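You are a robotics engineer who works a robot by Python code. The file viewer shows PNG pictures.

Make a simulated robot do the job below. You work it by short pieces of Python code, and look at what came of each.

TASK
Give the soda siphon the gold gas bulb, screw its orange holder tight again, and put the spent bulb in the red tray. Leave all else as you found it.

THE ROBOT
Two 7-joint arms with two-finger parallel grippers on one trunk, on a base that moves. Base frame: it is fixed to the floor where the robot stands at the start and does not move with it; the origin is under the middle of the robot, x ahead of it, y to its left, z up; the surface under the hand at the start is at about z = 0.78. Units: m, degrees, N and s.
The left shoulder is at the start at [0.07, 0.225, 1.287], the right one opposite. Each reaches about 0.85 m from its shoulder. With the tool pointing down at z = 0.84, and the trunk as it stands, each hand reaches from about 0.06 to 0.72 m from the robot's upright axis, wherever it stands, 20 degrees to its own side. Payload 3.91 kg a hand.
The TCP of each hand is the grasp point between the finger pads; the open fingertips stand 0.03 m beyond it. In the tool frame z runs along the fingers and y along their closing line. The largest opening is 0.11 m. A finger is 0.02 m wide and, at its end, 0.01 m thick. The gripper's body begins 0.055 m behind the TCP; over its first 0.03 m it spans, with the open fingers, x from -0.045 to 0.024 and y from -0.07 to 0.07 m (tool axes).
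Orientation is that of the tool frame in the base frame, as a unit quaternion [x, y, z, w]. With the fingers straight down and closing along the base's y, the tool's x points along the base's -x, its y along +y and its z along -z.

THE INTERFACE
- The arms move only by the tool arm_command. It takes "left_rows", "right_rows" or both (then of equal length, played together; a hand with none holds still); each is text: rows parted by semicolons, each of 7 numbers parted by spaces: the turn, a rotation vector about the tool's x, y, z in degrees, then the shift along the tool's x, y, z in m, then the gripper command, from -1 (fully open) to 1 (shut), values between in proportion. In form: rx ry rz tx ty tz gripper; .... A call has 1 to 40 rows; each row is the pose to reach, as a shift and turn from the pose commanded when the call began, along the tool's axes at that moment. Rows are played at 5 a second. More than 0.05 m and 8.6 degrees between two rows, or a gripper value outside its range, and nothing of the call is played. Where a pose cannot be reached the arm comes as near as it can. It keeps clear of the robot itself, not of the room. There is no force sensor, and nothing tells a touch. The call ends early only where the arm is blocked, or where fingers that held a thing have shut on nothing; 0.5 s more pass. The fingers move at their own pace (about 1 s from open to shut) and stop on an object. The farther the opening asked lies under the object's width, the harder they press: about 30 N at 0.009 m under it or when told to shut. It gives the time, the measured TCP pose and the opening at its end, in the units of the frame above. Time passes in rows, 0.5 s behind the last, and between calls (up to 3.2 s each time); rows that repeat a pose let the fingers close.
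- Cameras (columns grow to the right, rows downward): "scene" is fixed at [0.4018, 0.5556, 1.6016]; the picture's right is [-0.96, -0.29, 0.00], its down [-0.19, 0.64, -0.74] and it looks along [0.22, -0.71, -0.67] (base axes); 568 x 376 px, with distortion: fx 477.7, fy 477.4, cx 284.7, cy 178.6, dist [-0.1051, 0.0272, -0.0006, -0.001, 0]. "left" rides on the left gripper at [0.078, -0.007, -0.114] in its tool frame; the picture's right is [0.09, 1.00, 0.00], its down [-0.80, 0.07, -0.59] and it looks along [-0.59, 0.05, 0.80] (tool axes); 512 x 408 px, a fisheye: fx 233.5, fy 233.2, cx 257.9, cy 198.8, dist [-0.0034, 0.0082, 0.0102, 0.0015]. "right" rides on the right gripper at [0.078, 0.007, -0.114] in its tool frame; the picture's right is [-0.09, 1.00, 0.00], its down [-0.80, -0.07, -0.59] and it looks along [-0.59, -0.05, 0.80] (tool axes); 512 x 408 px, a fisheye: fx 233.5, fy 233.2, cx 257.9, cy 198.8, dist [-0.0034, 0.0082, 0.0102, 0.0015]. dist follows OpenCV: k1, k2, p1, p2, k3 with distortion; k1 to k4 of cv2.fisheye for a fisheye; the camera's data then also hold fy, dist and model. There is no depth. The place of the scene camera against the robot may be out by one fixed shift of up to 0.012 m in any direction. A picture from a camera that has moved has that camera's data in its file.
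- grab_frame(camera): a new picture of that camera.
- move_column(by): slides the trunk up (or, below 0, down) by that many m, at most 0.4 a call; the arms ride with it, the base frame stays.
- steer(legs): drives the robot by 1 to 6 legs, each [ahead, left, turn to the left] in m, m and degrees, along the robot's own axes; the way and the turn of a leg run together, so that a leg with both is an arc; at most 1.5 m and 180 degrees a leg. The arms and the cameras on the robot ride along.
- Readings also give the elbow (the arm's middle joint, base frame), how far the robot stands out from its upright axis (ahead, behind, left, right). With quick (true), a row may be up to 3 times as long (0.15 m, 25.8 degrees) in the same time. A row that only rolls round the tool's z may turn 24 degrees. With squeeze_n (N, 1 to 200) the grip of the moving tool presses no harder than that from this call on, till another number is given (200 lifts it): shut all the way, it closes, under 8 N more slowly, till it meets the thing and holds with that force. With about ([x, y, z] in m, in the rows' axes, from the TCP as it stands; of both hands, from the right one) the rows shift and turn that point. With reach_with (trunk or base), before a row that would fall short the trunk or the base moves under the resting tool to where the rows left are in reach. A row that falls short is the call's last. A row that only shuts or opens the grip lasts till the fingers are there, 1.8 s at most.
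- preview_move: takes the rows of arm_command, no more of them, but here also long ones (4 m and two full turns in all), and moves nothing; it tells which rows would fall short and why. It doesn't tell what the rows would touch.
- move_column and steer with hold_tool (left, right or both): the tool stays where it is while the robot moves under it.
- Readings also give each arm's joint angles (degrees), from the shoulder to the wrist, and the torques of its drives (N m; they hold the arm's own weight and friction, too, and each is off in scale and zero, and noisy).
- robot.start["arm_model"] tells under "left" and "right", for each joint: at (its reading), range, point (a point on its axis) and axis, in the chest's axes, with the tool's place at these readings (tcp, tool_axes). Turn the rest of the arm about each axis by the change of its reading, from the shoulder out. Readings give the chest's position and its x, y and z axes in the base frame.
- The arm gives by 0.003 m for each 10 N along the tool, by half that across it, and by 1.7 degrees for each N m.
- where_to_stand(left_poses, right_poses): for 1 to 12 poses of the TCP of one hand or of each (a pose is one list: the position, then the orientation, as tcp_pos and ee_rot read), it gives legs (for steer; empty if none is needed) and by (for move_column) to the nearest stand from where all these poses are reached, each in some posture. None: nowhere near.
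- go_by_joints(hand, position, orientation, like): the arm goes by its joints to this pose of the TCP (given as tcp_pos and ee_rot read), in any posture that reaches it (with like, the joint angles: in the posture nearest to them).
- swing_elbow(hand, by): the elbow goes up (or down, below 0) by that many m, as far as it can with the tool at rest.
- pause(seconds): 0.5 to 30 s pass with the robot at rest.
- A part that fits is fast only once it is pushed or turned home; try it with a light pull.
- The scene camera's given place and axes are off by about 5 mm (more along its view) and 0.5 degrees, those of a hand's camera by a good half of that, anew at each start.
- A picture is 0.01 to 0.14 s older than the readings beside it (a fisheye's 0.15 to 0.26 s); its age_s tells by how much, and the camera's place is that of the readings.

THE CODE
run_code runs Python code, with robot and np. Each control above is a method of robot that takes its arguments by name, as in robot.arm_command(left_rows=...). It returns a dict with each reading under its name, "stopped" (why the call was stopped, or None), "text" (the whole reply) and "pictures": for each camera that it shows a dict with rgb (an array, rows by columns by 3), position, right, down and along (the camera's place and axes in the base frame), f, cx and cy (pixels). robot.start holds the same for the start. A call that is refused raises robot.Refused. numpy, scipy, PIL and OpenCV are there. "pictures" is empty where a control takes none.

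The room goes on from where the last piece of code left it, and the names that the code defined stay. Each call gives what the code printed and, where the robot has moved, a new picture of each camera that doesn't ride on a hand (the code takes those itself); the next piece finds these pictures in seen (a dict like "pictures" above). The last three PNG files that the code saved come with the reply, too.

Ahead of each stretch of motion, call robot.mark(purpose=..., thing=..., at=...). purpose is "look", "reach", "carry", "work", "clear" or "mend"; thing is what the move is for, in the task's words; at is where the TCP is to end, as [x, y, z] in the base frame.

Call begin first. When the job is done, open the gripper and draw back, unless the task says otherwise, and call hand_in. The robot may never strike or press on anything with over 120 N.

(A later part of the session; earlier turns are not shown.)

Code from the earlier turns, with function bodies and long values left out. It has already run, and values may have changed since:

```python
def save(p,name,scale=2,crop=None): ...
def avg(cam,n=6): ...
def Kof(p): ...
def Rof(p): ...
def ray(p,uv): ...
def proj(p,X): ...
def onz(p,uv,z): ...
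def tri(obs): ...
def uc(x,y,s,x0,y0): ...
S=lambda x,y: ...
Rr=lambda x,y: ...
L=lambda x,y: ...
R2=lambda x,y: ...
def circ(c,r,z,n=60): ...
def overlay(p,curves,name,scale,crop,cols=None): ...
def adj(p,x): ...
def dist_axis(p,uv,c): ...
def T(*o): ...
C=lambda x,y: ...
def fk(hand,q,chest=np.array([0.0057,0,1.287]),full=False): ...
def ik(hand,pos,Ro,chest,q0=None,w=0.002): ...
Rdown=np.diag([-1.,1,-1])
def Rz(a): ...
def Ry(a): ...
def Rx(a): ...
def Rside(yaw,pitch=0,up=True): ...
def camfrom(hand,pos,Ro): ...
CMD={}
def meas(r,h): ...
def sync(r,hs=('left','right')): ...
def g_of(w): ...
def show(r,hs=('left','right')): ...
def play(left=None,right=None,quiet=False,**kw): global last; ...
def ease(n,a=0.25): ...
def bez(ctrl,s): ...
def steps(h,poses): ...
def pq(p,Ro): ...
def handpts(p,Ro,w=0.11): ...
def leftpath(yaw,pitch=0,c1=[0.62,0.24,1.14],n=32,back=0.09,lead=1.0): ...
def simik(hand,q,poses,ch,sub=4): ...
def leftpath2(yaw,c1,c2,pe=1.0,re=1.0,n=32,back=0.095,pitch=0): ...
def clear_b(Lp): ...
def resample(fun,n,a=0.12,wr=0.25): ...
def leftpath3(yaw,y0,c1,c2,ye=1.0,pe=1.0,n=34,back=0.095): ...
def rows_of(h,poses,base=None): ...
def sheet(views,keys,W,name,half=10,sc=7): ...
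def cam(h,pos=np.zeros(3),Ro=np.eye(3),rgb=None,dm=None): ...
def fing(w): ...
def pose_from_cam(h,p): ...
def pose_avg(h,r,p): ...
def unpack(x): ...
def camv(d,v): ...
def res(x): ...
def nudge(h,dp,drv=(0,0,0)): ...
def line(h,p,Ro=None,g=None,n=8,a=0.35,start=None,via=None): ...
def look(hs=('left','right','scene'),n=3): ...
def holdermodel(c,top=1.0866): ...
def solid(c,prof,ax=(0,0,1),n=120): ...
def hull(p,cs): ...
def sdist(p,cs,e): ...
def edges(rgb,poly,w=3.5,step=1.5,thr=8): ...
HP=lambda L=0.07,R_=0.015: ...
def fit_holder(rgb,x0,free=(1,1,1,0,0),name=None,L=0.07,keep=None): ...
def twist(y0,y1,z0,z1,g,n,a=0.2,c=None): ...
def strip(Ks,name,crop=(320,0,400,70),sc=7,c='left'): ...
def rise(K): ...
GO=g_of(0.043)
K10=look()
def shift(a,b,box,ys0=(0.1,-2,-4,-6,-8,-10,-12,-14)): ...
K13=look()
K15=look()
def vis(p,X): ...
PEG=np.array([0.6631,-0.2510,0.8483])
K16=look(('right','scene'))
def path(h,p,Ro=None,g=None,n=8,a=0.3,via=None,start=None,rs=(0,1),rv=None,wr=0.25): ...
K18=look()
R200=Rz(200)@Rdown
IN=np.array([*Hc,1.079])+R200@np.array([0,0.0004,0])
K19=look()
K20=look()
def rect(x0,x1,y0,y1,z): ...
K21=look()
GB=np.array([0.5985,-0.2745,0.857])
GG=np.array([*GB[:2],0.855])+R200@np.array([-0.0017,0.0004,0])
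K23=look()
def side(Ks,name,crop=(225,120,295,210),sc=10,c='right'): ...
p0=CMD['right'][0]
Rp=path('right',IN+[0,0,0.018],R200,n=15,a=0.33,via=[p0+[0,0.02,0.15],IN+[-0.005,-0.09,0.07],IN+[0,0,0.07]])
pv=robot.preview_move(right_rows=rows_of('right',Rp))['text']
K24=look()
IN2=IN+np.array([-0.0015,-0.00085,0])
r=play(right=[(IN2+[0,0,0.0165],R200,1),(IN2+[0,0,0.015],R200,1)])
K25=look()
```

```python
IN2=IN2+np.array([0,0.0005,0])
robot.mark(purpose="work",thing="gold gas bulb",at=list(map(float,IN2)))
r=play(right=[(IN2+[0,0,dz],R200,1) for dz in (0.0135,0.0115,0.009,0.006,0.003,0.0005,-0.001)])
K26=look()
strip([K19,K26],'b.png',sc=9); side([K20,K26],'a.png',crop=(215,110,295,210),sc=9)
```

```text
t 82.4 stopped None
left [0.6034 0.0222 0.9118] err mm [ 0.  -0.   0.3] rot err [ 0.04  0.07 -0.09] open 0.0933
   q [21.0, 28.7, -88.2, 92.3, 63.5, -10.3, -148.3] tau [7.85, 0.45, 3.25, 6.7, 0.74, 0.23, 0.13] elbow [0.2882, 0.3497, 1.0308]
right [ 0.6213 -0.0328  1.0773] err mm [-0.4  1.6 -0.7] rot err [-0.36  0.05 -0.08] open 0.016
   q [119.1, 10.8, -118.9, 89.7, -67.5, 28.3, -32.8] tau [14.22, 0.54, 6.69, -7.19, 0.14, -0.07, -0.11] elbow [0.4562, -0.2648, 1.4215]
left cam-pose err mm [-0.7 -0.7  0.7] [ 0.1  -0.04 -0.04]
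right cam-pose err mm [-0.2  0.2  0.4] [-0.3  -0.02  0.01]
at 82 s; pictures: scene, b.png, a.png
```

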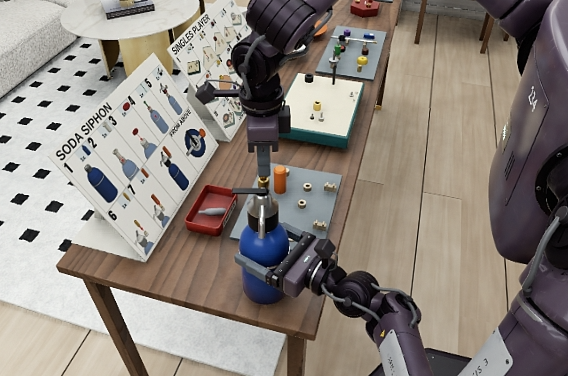

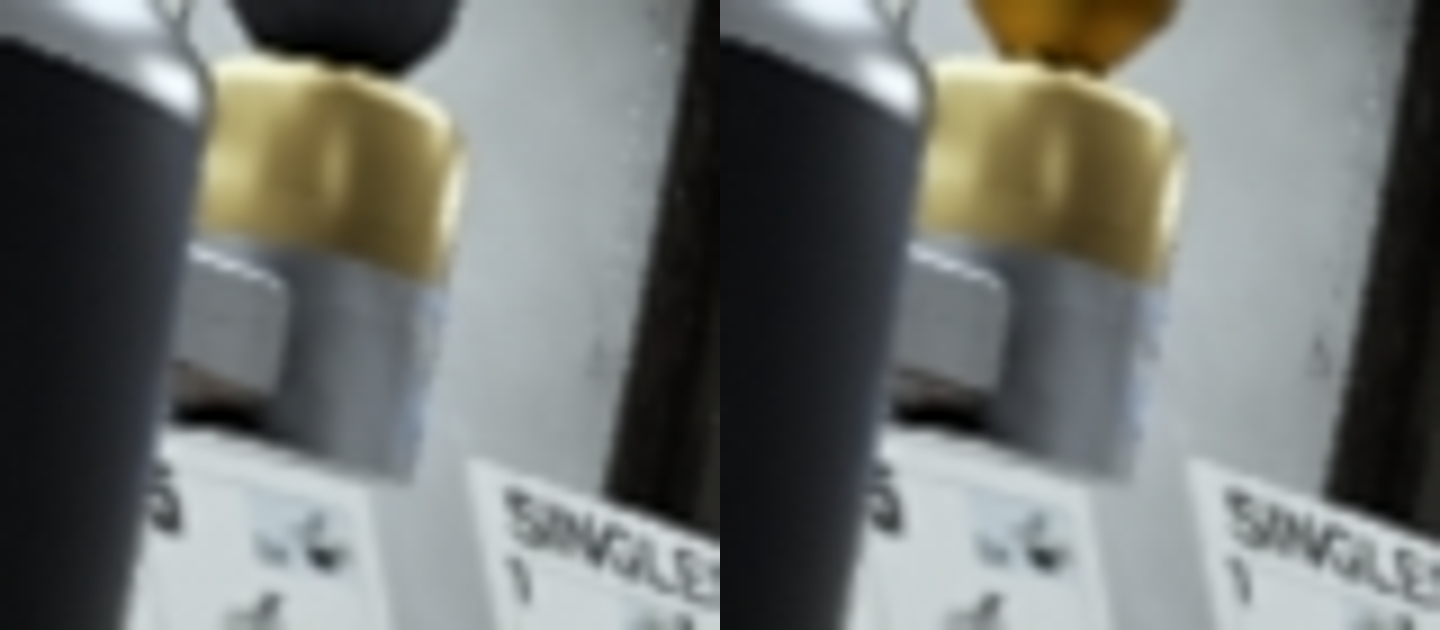

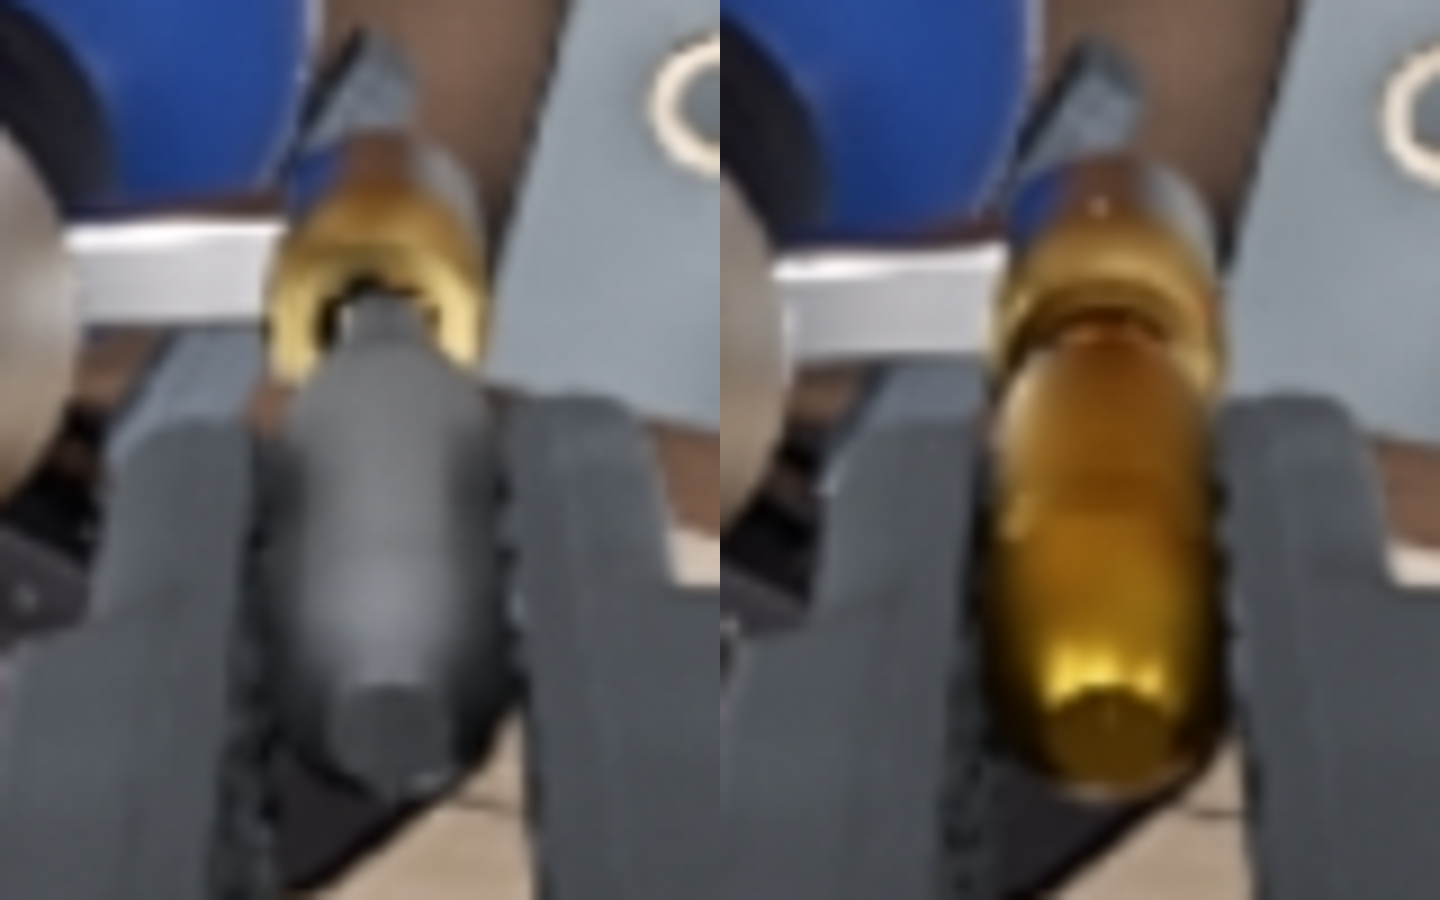

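```python
r=play(right=[(IN2+[0,0,dz],R200,1) for dz in (-0.003,-0.005)])
K27=look()
strip([K19,K27],'b.png',sc=9); side([K26,K27],'a.png',crop=(215,110,295,210),sc=9)
```

```text
t 83.1 stopped None
left [0.6034 0.0222 0.9118] err mm [ 0.  -0.   0.3] rot err [0.04 0.07 0.07] open 0.0933
   q [21.0, 28.6, -88.1, 92.1, 63.4, -10.3, -148.2] tau [7.39, -0.33, 3.42, 7.06, 0.91, 0.23, 0.12] elbow [0.2885, 0.3536, 1.0309]
right [ 0.6214 -0.0331  1.0771] err mm [-0.3  1.3  3.1] rot err [-0.25  0.07 -0.08] open 0.016
   q [118.9, 10.9, -119.0, 89.5, -67.4, 28.3, -33.1] tau [11.03, -0.11, 3.52, -5.04, 0.02, -0.52, -0.12] elbow [0.4562, -0.2648, 1.4215]
left cam-pose err mm [-0.7 -0.7  0.7] [ 0.12 -0.04 -0.03]
right cam-pose err mm [1.  0.8 4. ] [-0.17  0.01 -0.03]
at 83 s; pictures: scene, b.png, a.png
```

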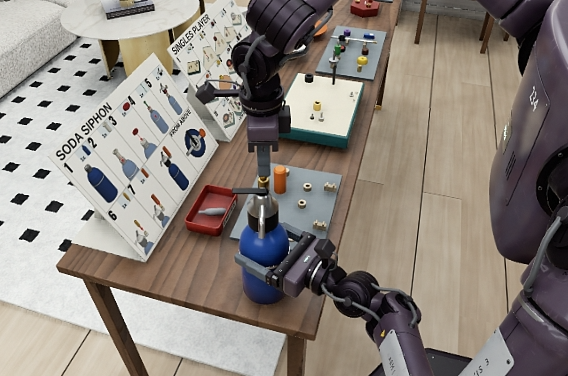

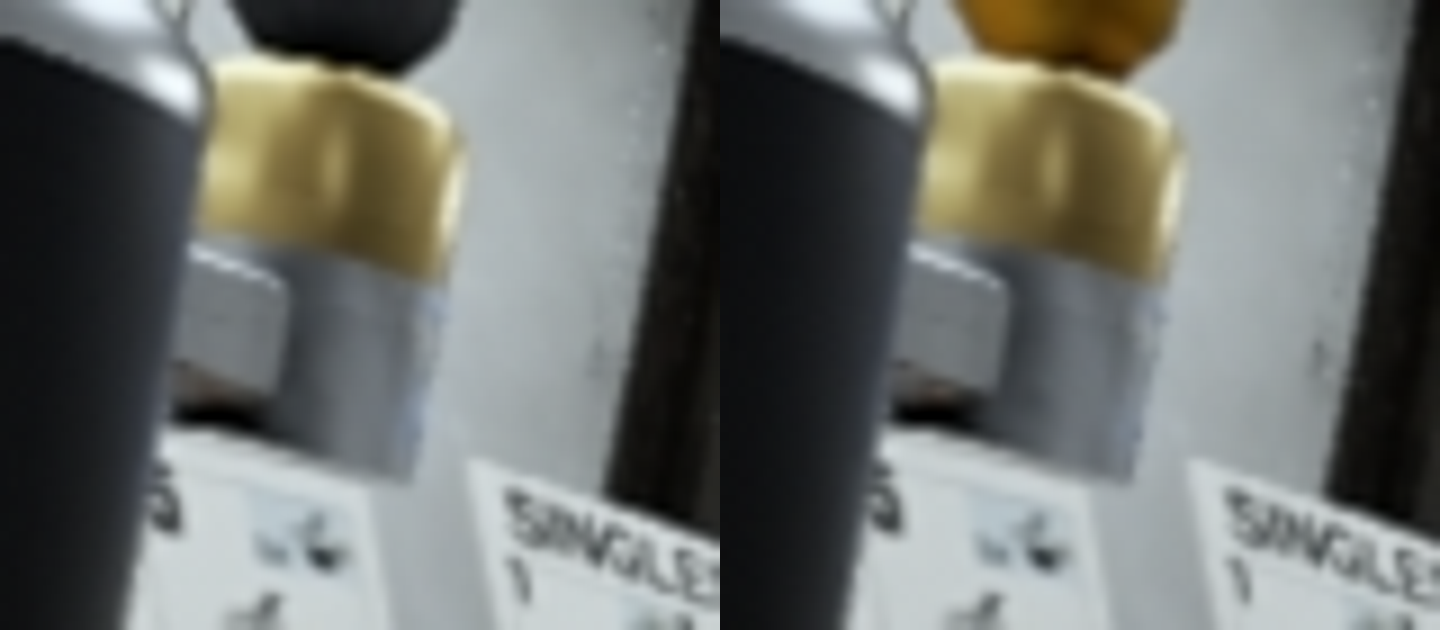

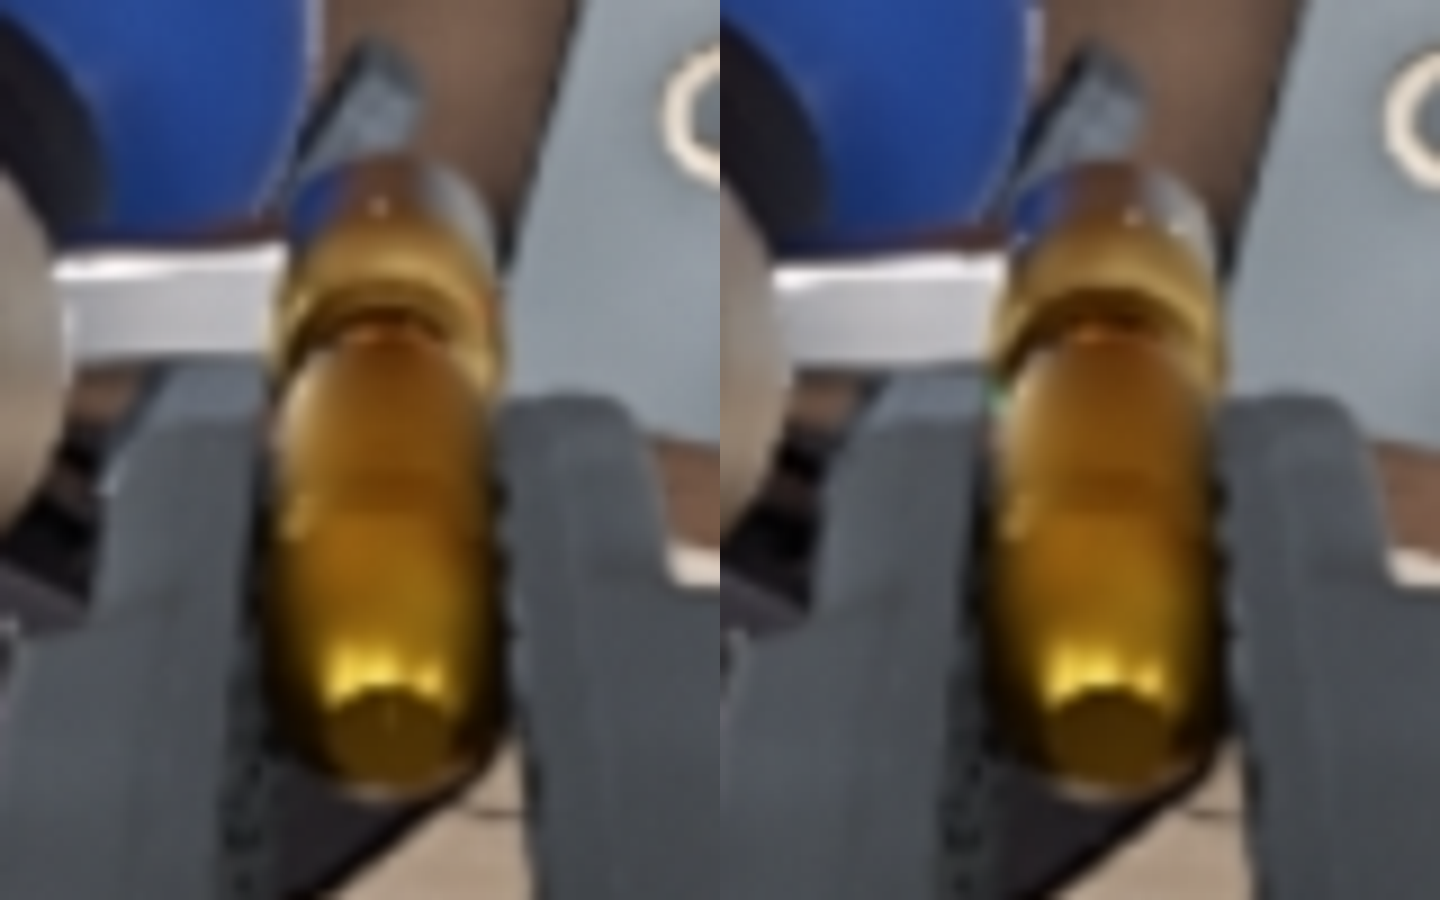

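```python
robot.mark(purpose="clear",thing="gold gas bulb",at=list(map(float,IN2+[0,0,0.05])))
p0=IN2+[0,0,-0.0018]
r=play(right=[(p0,R200,1),(p0,R200,GO)],quiet=True)
HG=np.array([*PEG[:2],0.8505])
Rp=path('right',HG+[0,0,0.055],R200,g_of(0.05),n=16,a=0.3,via=[p0+[0,0,0.14],[0.645,-0.17,1.17],HG+[0,0,0.2]],rs=(0.2,0.6))
print(np.array([p for p,_,_ in Rp]).round(3),steps('right',Rp))
robot.mark(purpose="reach",thing="orange holder",at=list(map(float,HG)))
r=play(right=Rp)
K28=look()
print(fit_holder(K28['right']['rgb'],[0,0,0.055-0.0102,0,0],free=(1,1,0,0,0),name='a.png'))
strip([K18,K28],'b.png',sc=9); side([K15,K28],'c.png',(240,140,290,200),14,'scene')
```

```text
[[ 0.622 -0.034  1.081]
 [ 0.622 -0.035  1.093]
 [ 0.622 -0.039  1.113]
 [ 0.625 -0.051  1.138]
 [ 0.63  -0.081  1.155]
 [ 0.637 -0.119  1.15 ]
 [ 0.643 -0.152  1.131]
 [ 0.649 -0.18   1.105]
 [ 0.653 -0.203  1.074]
 [ 0.657 -0.222  1.041]
 [ 0.66  -0.236  1.005]
 [ 0.662 -0.245  0.97 ]
 [ 0.663 -0.249  0.942]
 [ 0.663 -0.251  0.922]
 [ 0.663 -0.251  0.91 ]
 [ 0.663 -0.251  0.906]] (np.float64(0.038677780346072214), np.float64(0.0))
t 88.1 stopped None
left [0.6034 0.0222 0.9118] err mm [ 0.  -0.   0.3] rot err [-0.04  0.08 -0.01] open 0.0933
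   q [21.0, 28.8, -88.2, 92.5, 63.5, -10.3, -148.3] tau [7.29, -0.84, 3.31, 7.13, 0.76, 0.17, 0.03] elbow [0.287, 0.3523, 1.031]
right [ 0.6634 -0.2494  0.905 ] err mm [ 0.3  1.6 -0.5] rot err [ 0.25 -0.07  0.15] open 0.0498
   q [96.7, 35.4, -124.4, 80.0, -60.4, 10.3, -64.5] tau [15.72, -1.62, 7.14, -3.99, 0.03, 0.04, -0.05] elbow [0.442, -0.3859, 1.3046]
left cam-pose err mm [-0.8 -0.7  0.6] [ 0.11  0.   -0.04]
right cam-pose err mm [2.9 0.  0.2] [ 0.02 -0.15  0.08]
(array([-2.01,  1.07, 44.8 ,  0.  ,  0.  ]), 0.2, 107)
at 88 s; pictures: scene, a.png, b.png, c.png
```

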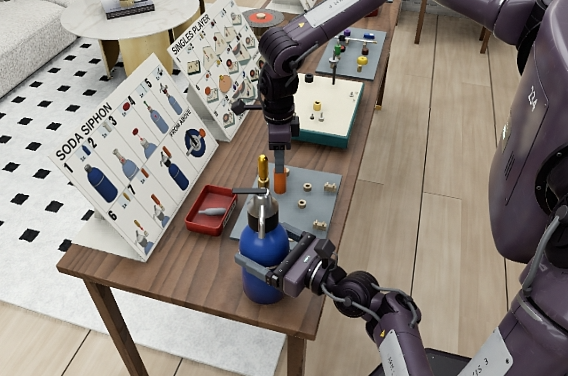

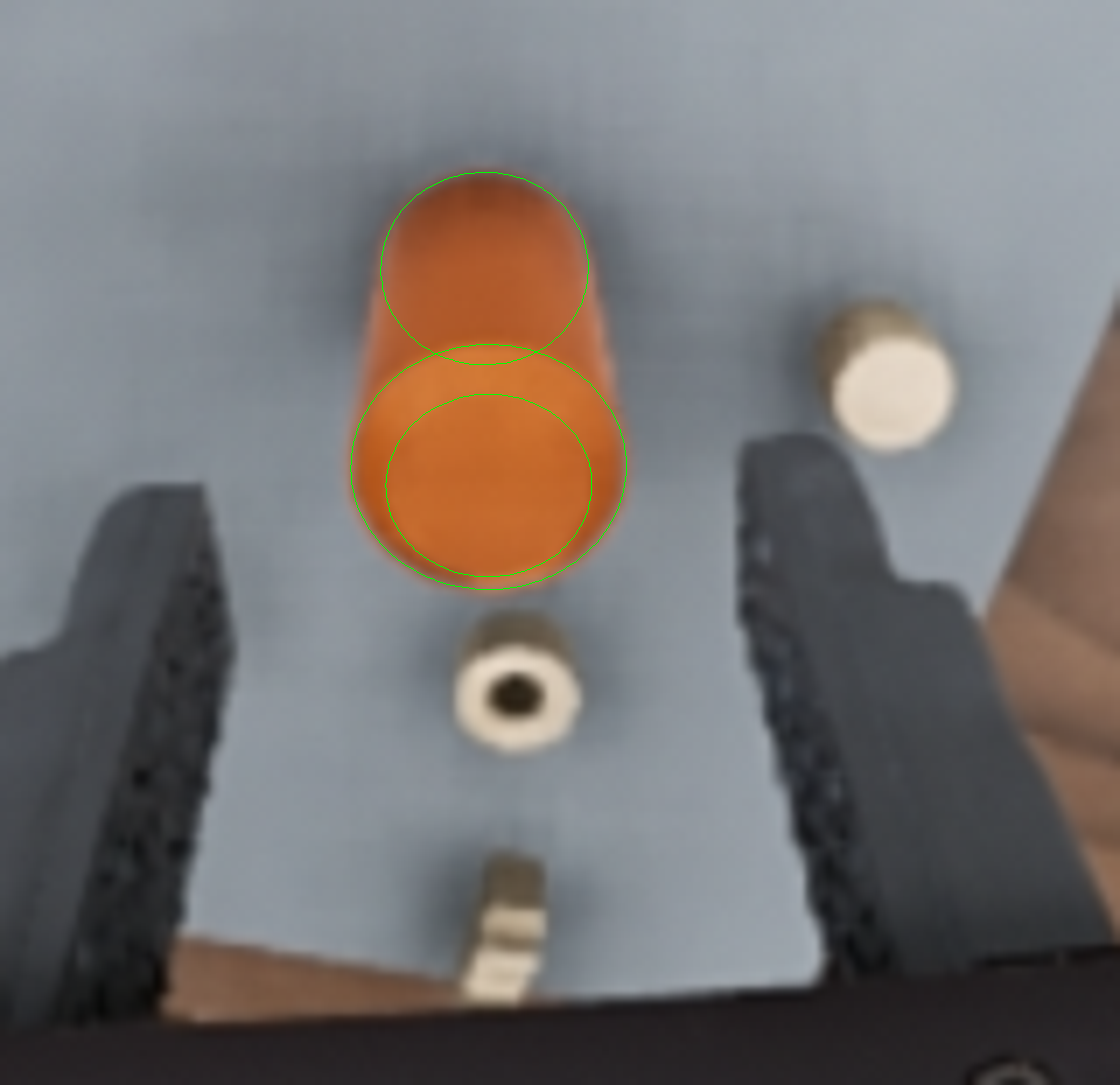

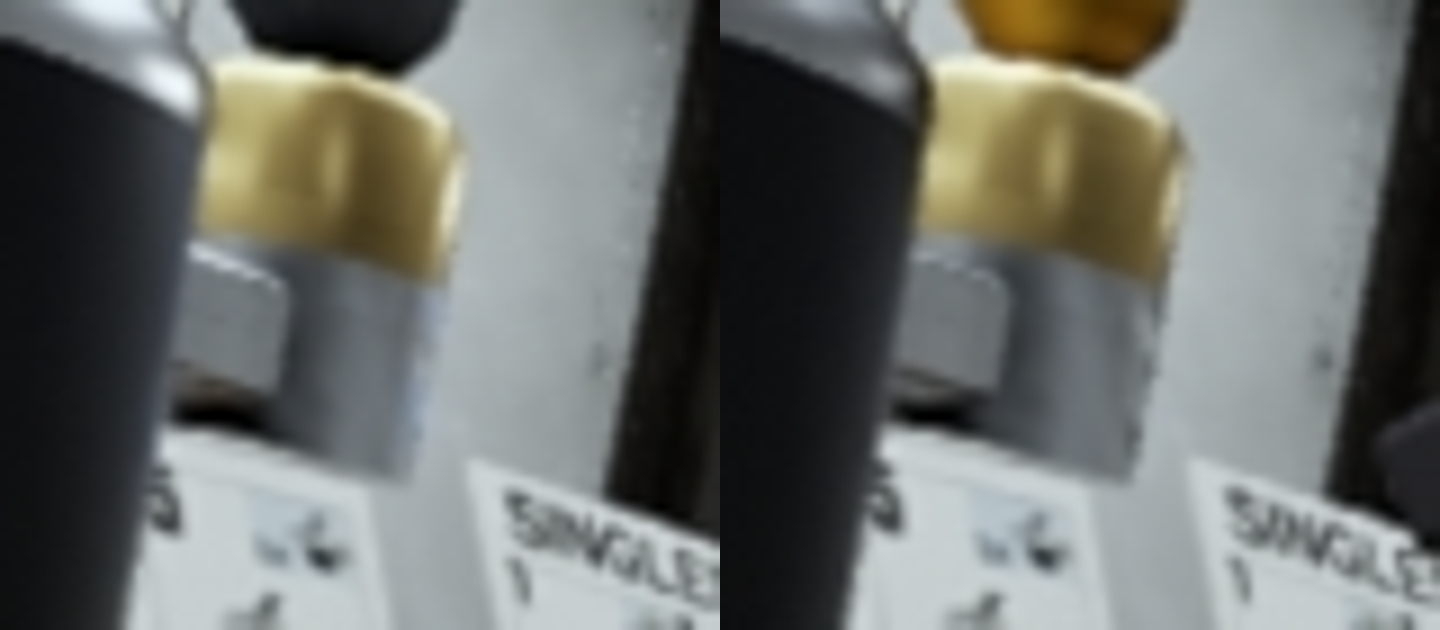

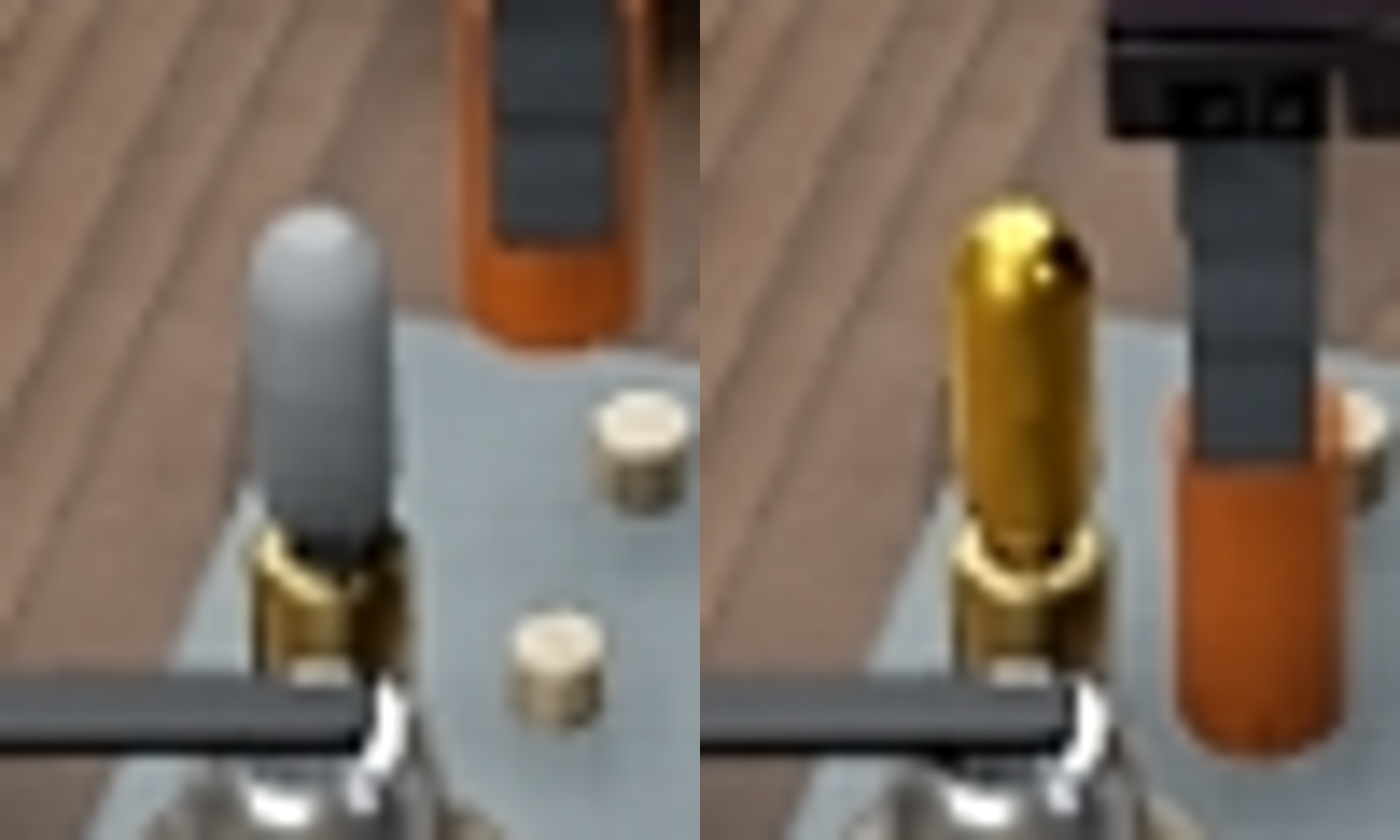

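```python
nudge('right',[0.0012,0.0005,-0.0005])
HG=np.array([*(CMD['right'][0]+R200@np.array([-0.0016,0.0009,0]))[:2],0.8505]); print(HG)
robot.mark(purpose="reach",thing="orange holder",at=list(map(float,HG)))
r=play(right=line('right',HG,R200,g_of(0.04),n=6,a=0.45))
K29=look(('right',))
for K in (K29,K16):
  for fr in ((1,1,0,0,0),(1,1,1,0,0)): print(fit_holder(K['right']['rgb'],[0,0,-0.0102,0,0],free=fr))
print(shift(K16['right']['rgb'],K29['right']['rgb'],(240,170,276,205),(0.1,)),shift(K16['right']['rgb'],K29['right']['rgb'],(238,125,280,150),(0.1,)))
```

```text
[ 0.66310431 -0.25189296  0.8505    ]
t 90.0 stopped None
left [0.6034 0.0222 0.9118] err mm [ 0.  -0.   0.3] rot err [-0.04  0.08 -0.01] open 0.0933
   q [21.0, 28.8, -88.2, 92.5, 63.5, -10.3, -148.3] tau [7.33, -0.58, 3.04, 7.13, 0.76, 0.22, -0.01] elbow [0.287, 0.3523, 1.031]
right [ 0.6618 -0.2514  0.8523] err mm [-1.3  0.5  1.8] rot err [-0.25  0.07 -0.08] open 0.0388
   q [89.9, 32.6, -125.5, 74.3, -55.7, 8.6, -65.6] tau [16.27, -0.87, 6.56, -3.58, 0.05, 0.05, 0.04] elbow [0.4511, -0.3706, 1.2749]
right cam-pose err mm [-0.4 -0.1  0.5] [-0.4   0.04  0.03]
(array([  1.29,   0.33, -10.2 ,   0.  ,   0.  ]), 0.43, 143)
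(array([ 0.21,  0.33, -8.41,  0.  ,  0.  ]), 0.2, 140)
(array([ -0.26,   0.09, -10.2 ,   0.  ,   0.  ]), 0.26, 133)
(array([-0.52,  0.05, -9.77,  0.  ,  0.  ]), 0.22, 133)
[ 0.70573    -2.65482824] [ 0.02544492 -1.41725825]
at 90 s; pictures: scene
```

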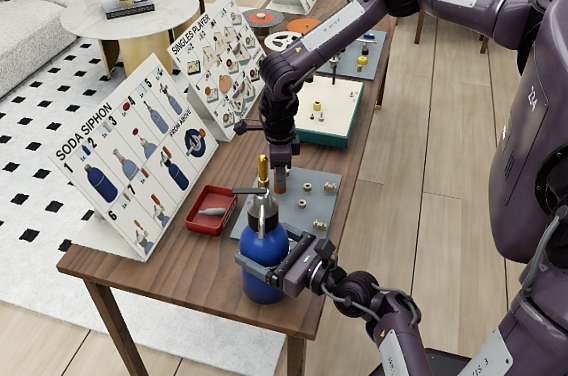

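```python
HG2=HG+R200@np.array([0.0005,0.00025,0.0013])
r=play(right=[(HG2,R200,g_of(0.034)),(HG2,R200,1),(HG2,R200,1)],quiet=True); print(r['right_opening'])
assert 0.027<r['right_opening']<0.031
top=np.array([0.6230,-0.0338,1.152])
Rp=path('right',top,Rz(328)@Rdown,n=26,a=0.15,via=[HG2+[0,0,0.2],top+[0.015,-0.1,0.05],top+[0,0,0.05]],rs=(0.05,0.93),rv=[0,0,128],wr=0.4)
pv=robot.preview_move(right_rows=rows_of('right',Rp))['text']; print(pv,steps('right',Rp)); print(np.array([p for p,_,_ in Rp]).round(3)); assert 'every row' in pv and steps('right',Rp)[1]<8.6
robot.mark(purpose="carry",thing="orange holder",at=[float(top[0]),float(top[1]),1.0835])
r=play(right=Rp); YAW=328
K30=look()
print(fit_holder(K30['right']['rgb'],[0,0,-0.0102,0,0],free=(1,1,0,0,0)))
overlay(K30['right'],[circ(top,0.0105,z) for z in (1.0,1.014,1.026)],'a.png',8,(190,80,330,200))
overlay(K30['scene'],[circ(top,0.015,1.152-0.0595),circ(top,0.009,1.072),circ(top,0.0105,1.026)],'b.png',12,(235,110,295,190));
```

```text
0.0289
every row is in reach (np.float64(0.02766779512575844), np.float64(6.647673222686661))
[[ 0.664 -0.252  0.855]
 [ 0.664 -0.251  0.873]
 [ 0.663 -0.249  0.898]
 [ 0.662 -0.246  0.923]
 [ 0.661 -0.241  0.95 ]
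 [ 0.66  -0.234  0.976]
 [ 0.658 -0.226  1.001]
 [ 0.656 -0.216  1.025]
 [ 0.654 -0.206  1.048]
 [ 0.652 -0.194  1.069]
 [ 0.649 -0.182  1.088]
 [ 0.647 -0.169  1.106]
 [ 0.644 -0.155  1.122]
 [ 0.642 -0.142  1.137]
 [ 0.639 -0.128  1.149]
 [ 0.637 -0.114  1.159]
 [ 0.634 -0.1    1.167]
 [ 0.632 -0.087  1.173]
 [ 0.63  -0.075  1.176]
 [ 0.628 -0.064  1.178]
 [ 0.626 -0.055  1.177]
 [ 0.625 -0.046  1.174]
 [ 0.624 -0.041  1.17 ]
 [ 0.624 -0.038  1.166]
 [ 0.623 -0.034  1.158]
 [ 0.623 -0.034  1.152]]
t 97.1 stopped None
left [0.6034 0.0222 0.9118] err mm [ 0.  -0.   0.3] rot err [-0.05 -0.    0.16] open 0.0933
   q [21.0, 28.6, -88.2, 92.2, 63.6, -10.2, -148.3] tau [7.55, 0.43, 3.46, 7.41, 0.82, 0.18, 0.09] elbow [0.287, 0.3509, 1.033]
right [ 0.6206 -0.0336  1.1529] err mm [-2.4  0.2  0.9] rot err [ 0.05 -0.25  0.09] open 0.0289
   q [132.3, 8.8, -123.8, 90.1, -63.8, 41.2, -159.7] tau [14.33, 2.23, 5.67, -8.59, 0.1, 0.0, 0.02] elbow [0.4189, -0.2549, 1.4774]
left cam-pose err mm [-0.8 -0.7  0.6] [ 0.09 -0.07 -0.03]
right cam-pose err mm [-0.8  0.4  0.1] [ 0.12 -0.24  0.13]
(array([ -0.08,   0.21, -10.2 ,   0.  ,   0.  ]), 0.48, 133)
at 97 s; pictures: scene, a.png, b.png
```

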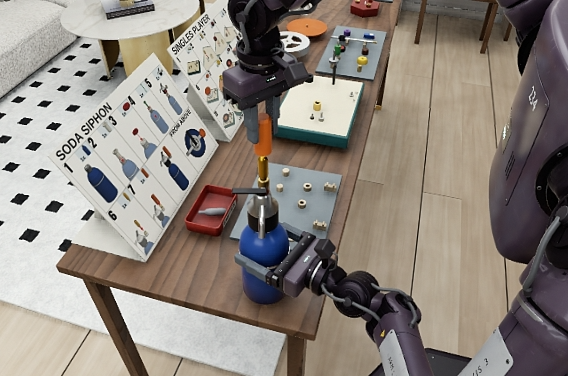

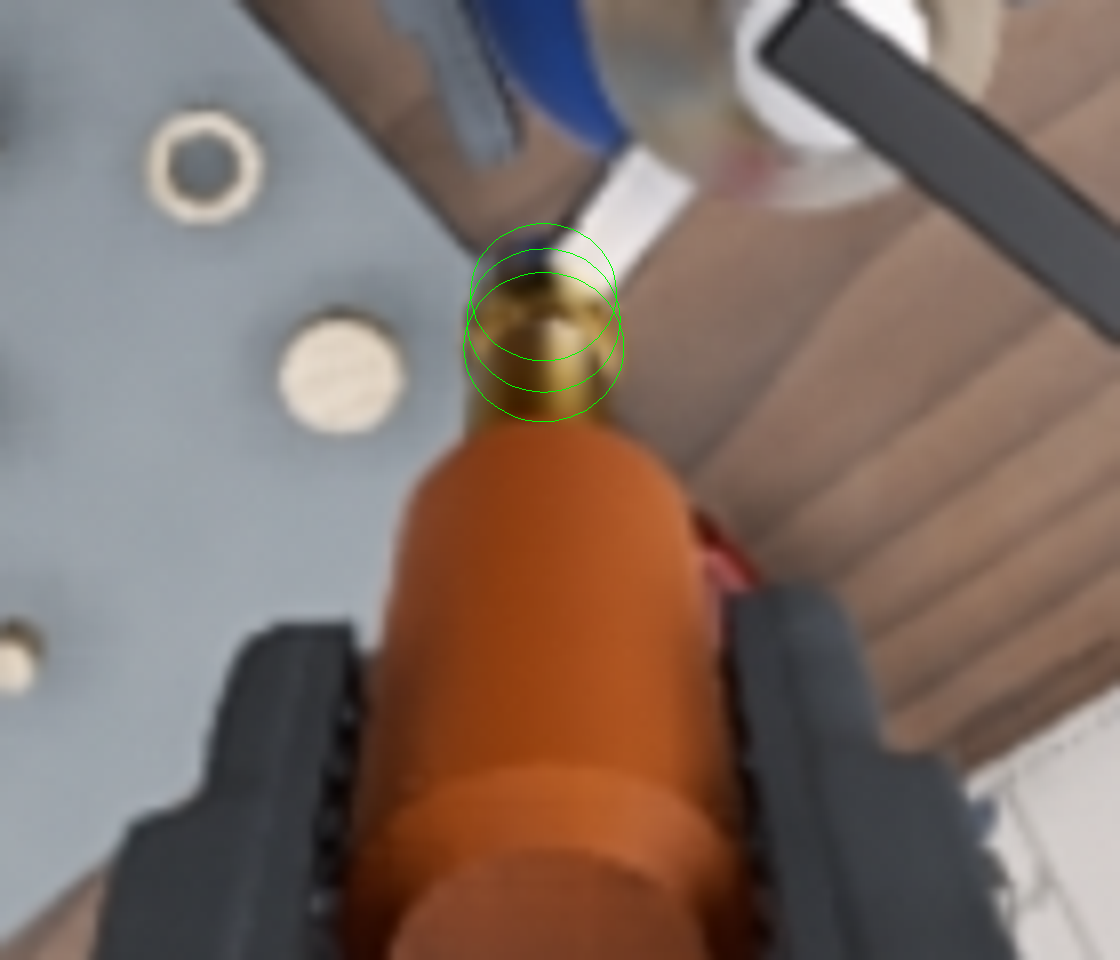

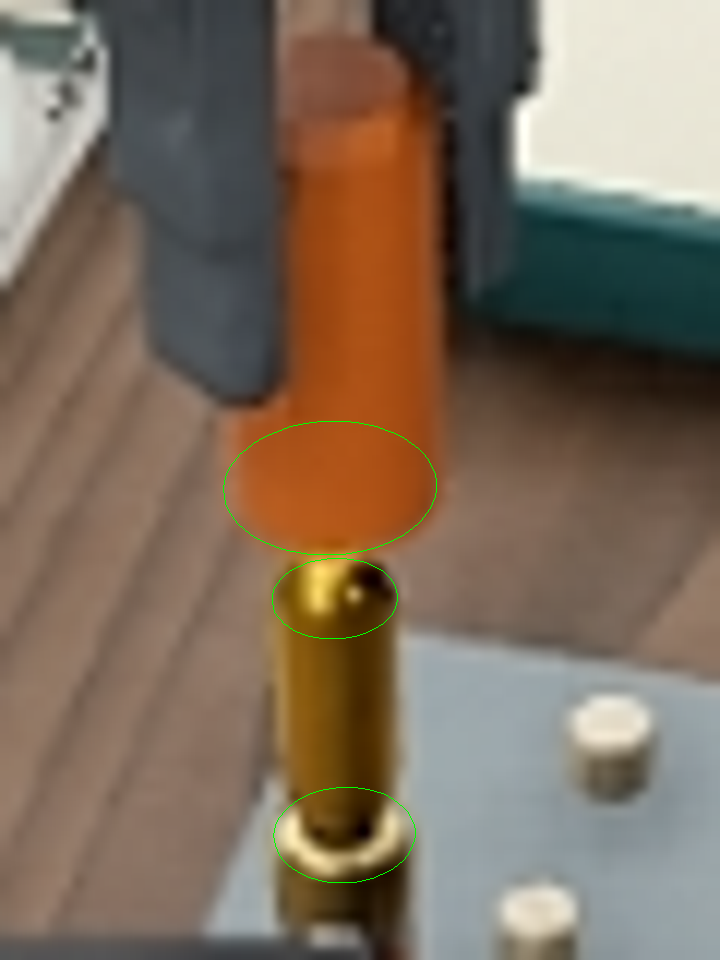

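```python
Hc=top[:2]+np.array([0.0008,-0.0004])
r=play(right=line('right',[*Hc,1.0918],Rz(328)@Rdown,n=8,a=0.4,via=[[*Hc,1.14],[*Hc,1.11]]))
K31=look()
print(rise(K31),shift(K13['left']['rgb'],K31['left']['rgb'],(372,0,390,14),(0.1,)))
strip([K13,K31],'b.png',sc=9); side([K13,K31],'c.png',(240,140,290,200),14,'scene')
```

```text
t 99.0 stopped None
left [0.6034 0.0222 0.9118] err mm [ 0.  -0.   0.3] rot err [0.04 0.07 0.07] open 0.0933
   q [21.0, 28.6, -88.2, 92.3, 63.5, -10.3, -148.3] tau [7.75, 0.55, 3.22, 7.27, 0.77, 0.11, 0.07] elbow [0.287, 0.3509, 1.033]
right [ 0.6218 -0.034   1.0908] err mm [-2.   0.2 -1. ] rot err [ 0.05 -0.25  0.09] open 0.0289
   q [125.8, 9.0, -125.4, 91.9, -59.7, 33.8, -157.1] tau [14.38, 1.55, 5.92, -7.73, 0.08, -0.04, -0.01] elbow [0.4369, -0.2559, 1.4518]
left cam-pose err mm [-0.7 -0.7  0.6] [ 0.1  -0.02 -0.03]
right cam-pose err mm [-2.8 -1.6  0.2] [ 0.15 -0.28  0.06]
('holder px', array([  4.94, -23.49]), 'inlet px', array([-0.11, -0.2 ]), 'rise mm', np.float64(15.53)) [ 0.76655477 -4.59861448]
at 99 s; pictures: scene, b.png, c.png
```

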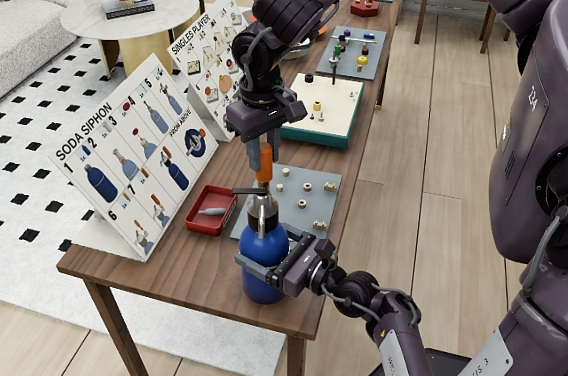

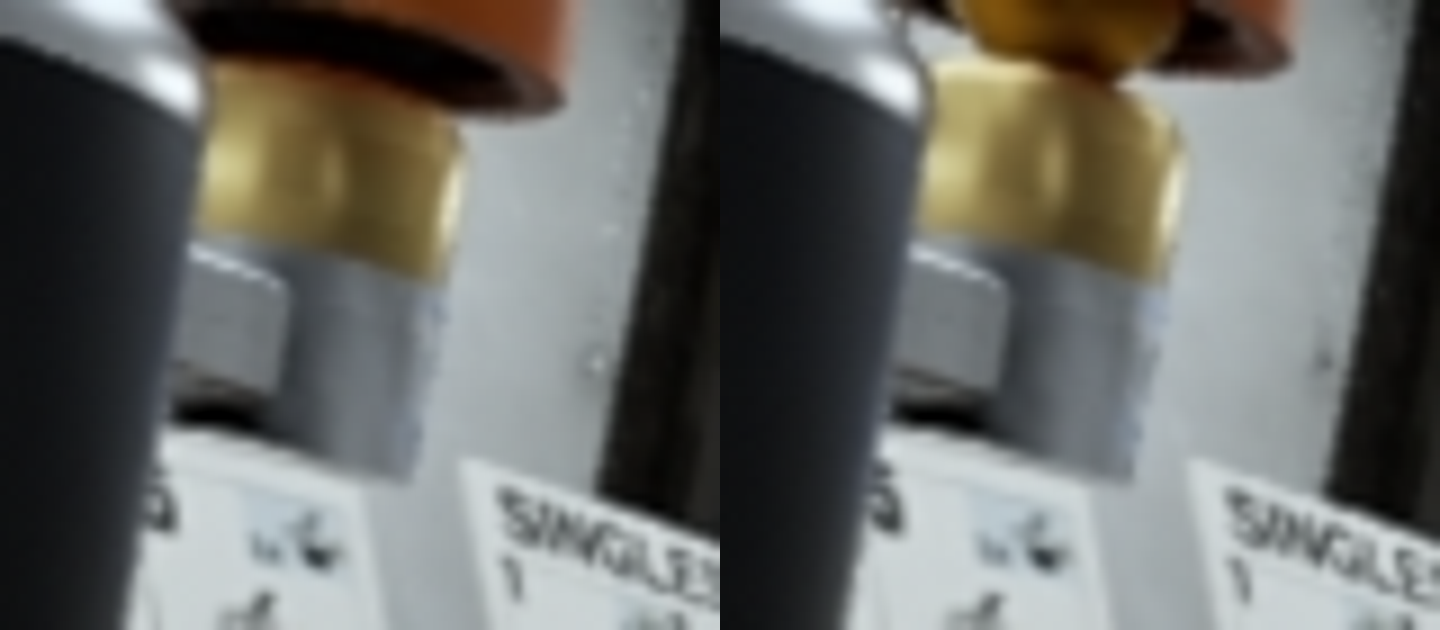

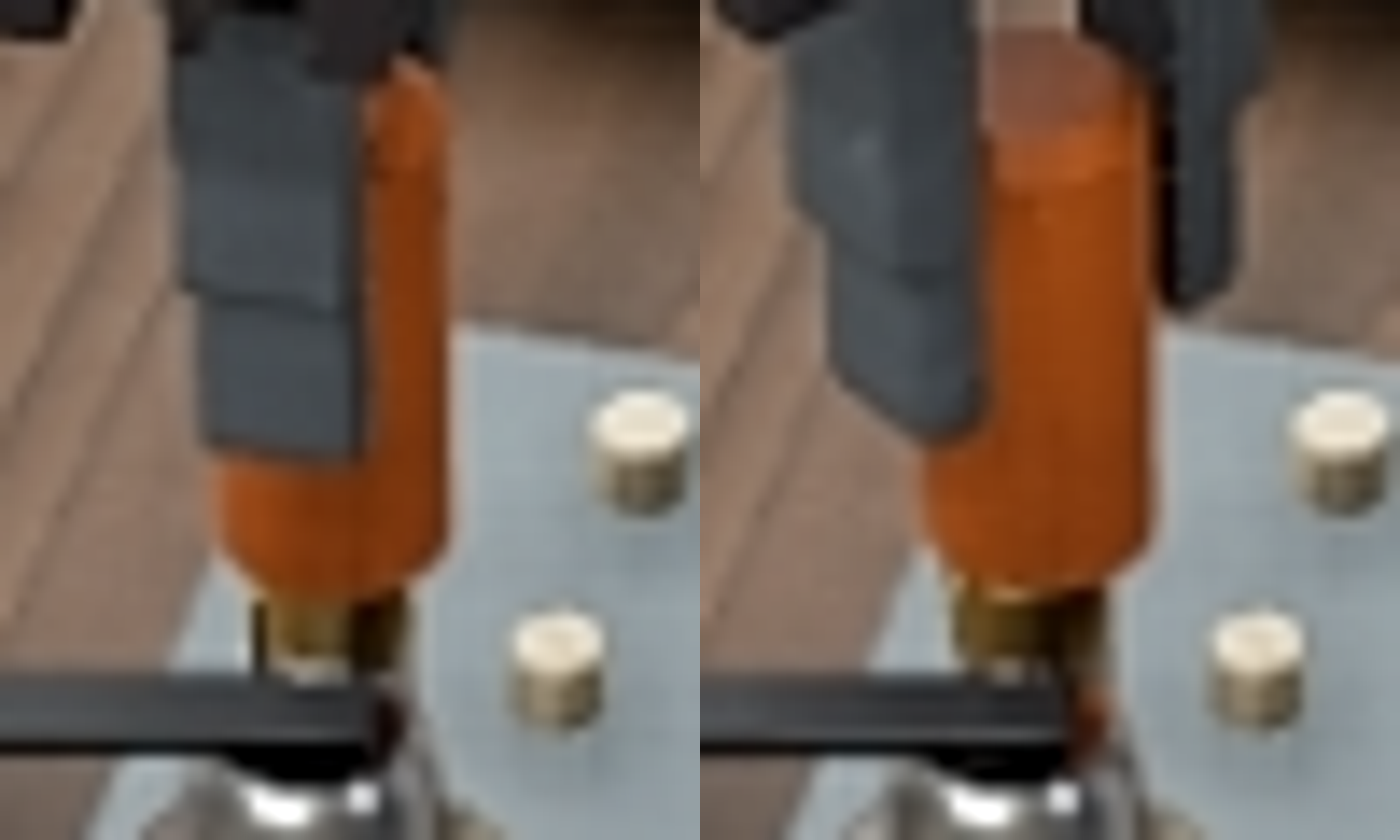

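```python
K31=look()
print(rise(K31),shift(K13['left']['rgb'],K31['left']['rgb'],(372,0,390,14),(0.1,)))
for fr in ((1,1,0,0,0),(1,1,1,0,0)): print(fit_holder(K31['right']['rgb'],[0,0,-0.0102,0,0],free=fr))
strip([K13,K31],'b.png',sc=9); side([K10,K31],'c.png',(240,140,290,200),14,'scene')
```

```text
left cam-pose err mm [-0.7 -0.7  0.6] [ 0.1  -0.02 -0.03]
right cam-pose err mm [-2.8 -1.6  0.2] [ 0.15 -0.28  0.06]
('holder px', array([  4.93, -23.49]), 'inlet px', array([-0.12, -0.2 ]), 'rise mm', np.float64(15.53)) [ 0.74991776 -4.60062322]
(array([ -0.5 ,   0.18, -10.2 ,   0.  ,   0.  ]), 0.29, 126)
(array([ -0.21,   0.21, -11.21,   0.  ,   0.  ]), 0.27, 119)
at 99 s; pictures: b.png, c.png
```

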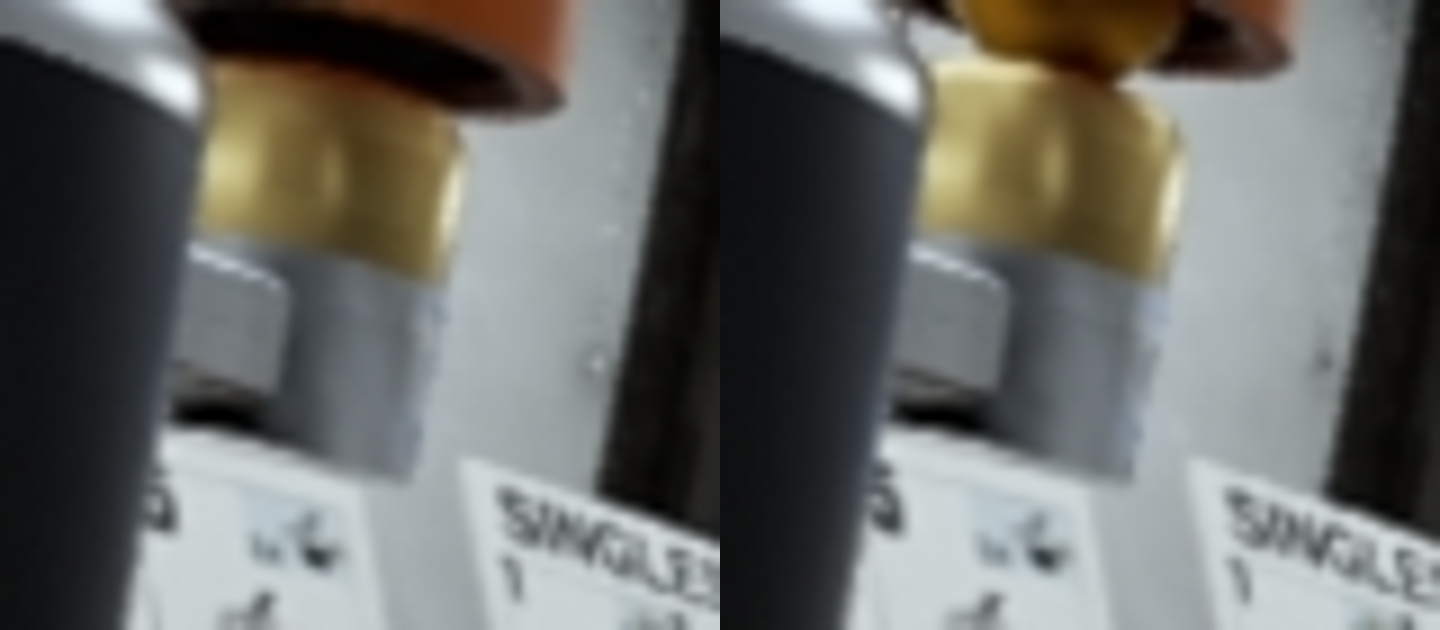

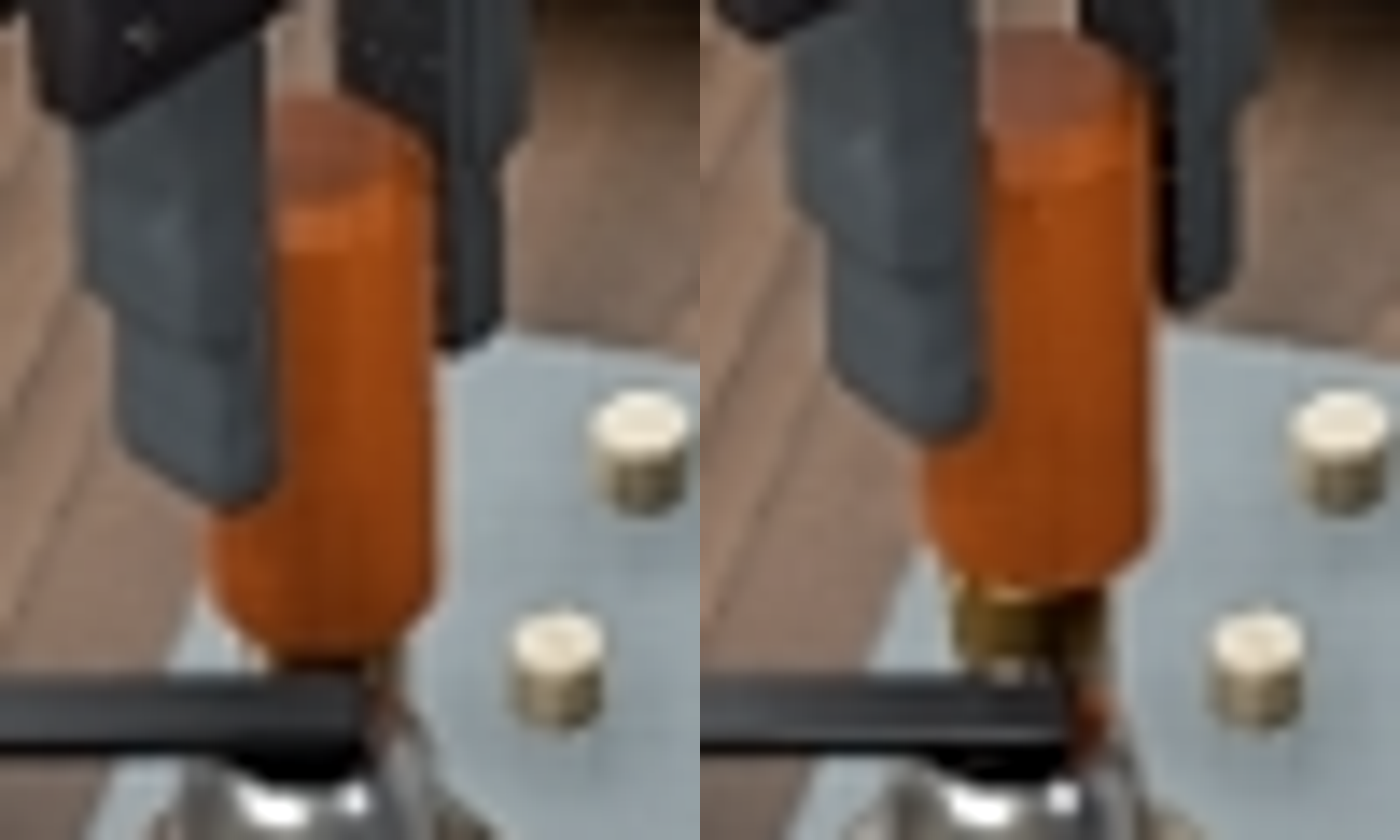

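```python
Hc=Hc+np.array([0.0013,0.0003]); R328=Rz(328)@Rdown
r=play(right=[(np.array([*Hc,z]),R328,1) for z in (1.091,1.089,1.086,1.083,1.0815,1.081)])
K32=look()
print(rise(K32))
strip([K10,K32],'b.png',sc=9)
```

```text
t 100.2 stopped None
left [0.6034 0.0223 0.9117] err mm [0.  0.1 0.2] rot err [-0.12  0.09  0.07] open 0.0933
   q [21.0, 28.7, -88.1, 92.1, 63.4, -10.2, -148.1] tau [7.91, 0.22, 3.54, 7.77, 0.68, 0.15, 0.07] elbow [0.287, 0.3509, 1.033]
right [ 0.6228 -0.0325  1.0847] err mm [-2.3  1.4  3.7] rot err [-0.14 -0.08  0.2 ] open 0.0289
   q [124.6, 8.4, -125.9, 91.1, -59.2, 33.4, -157.3] tau [12.68, 1.72, 4.09, -6.74, -0.12, -0.32, -0.05] elbow [0.442, -0.2545, 1.4465]
left cam-pose err mm [-0.7 -0.6  0.6] [ 0.01  0.   -0.11]
right cam-pose err mm [-1.9  0.6  3.2] [ 0.03 -0.06  0.31]
('holder px', array([ 1.49, -8.51]), 'inlet px', array([ 0.11, -0.13]), 'rise mm', np.float64(5.58))
at 100 s; pictures: scene, b.png
```

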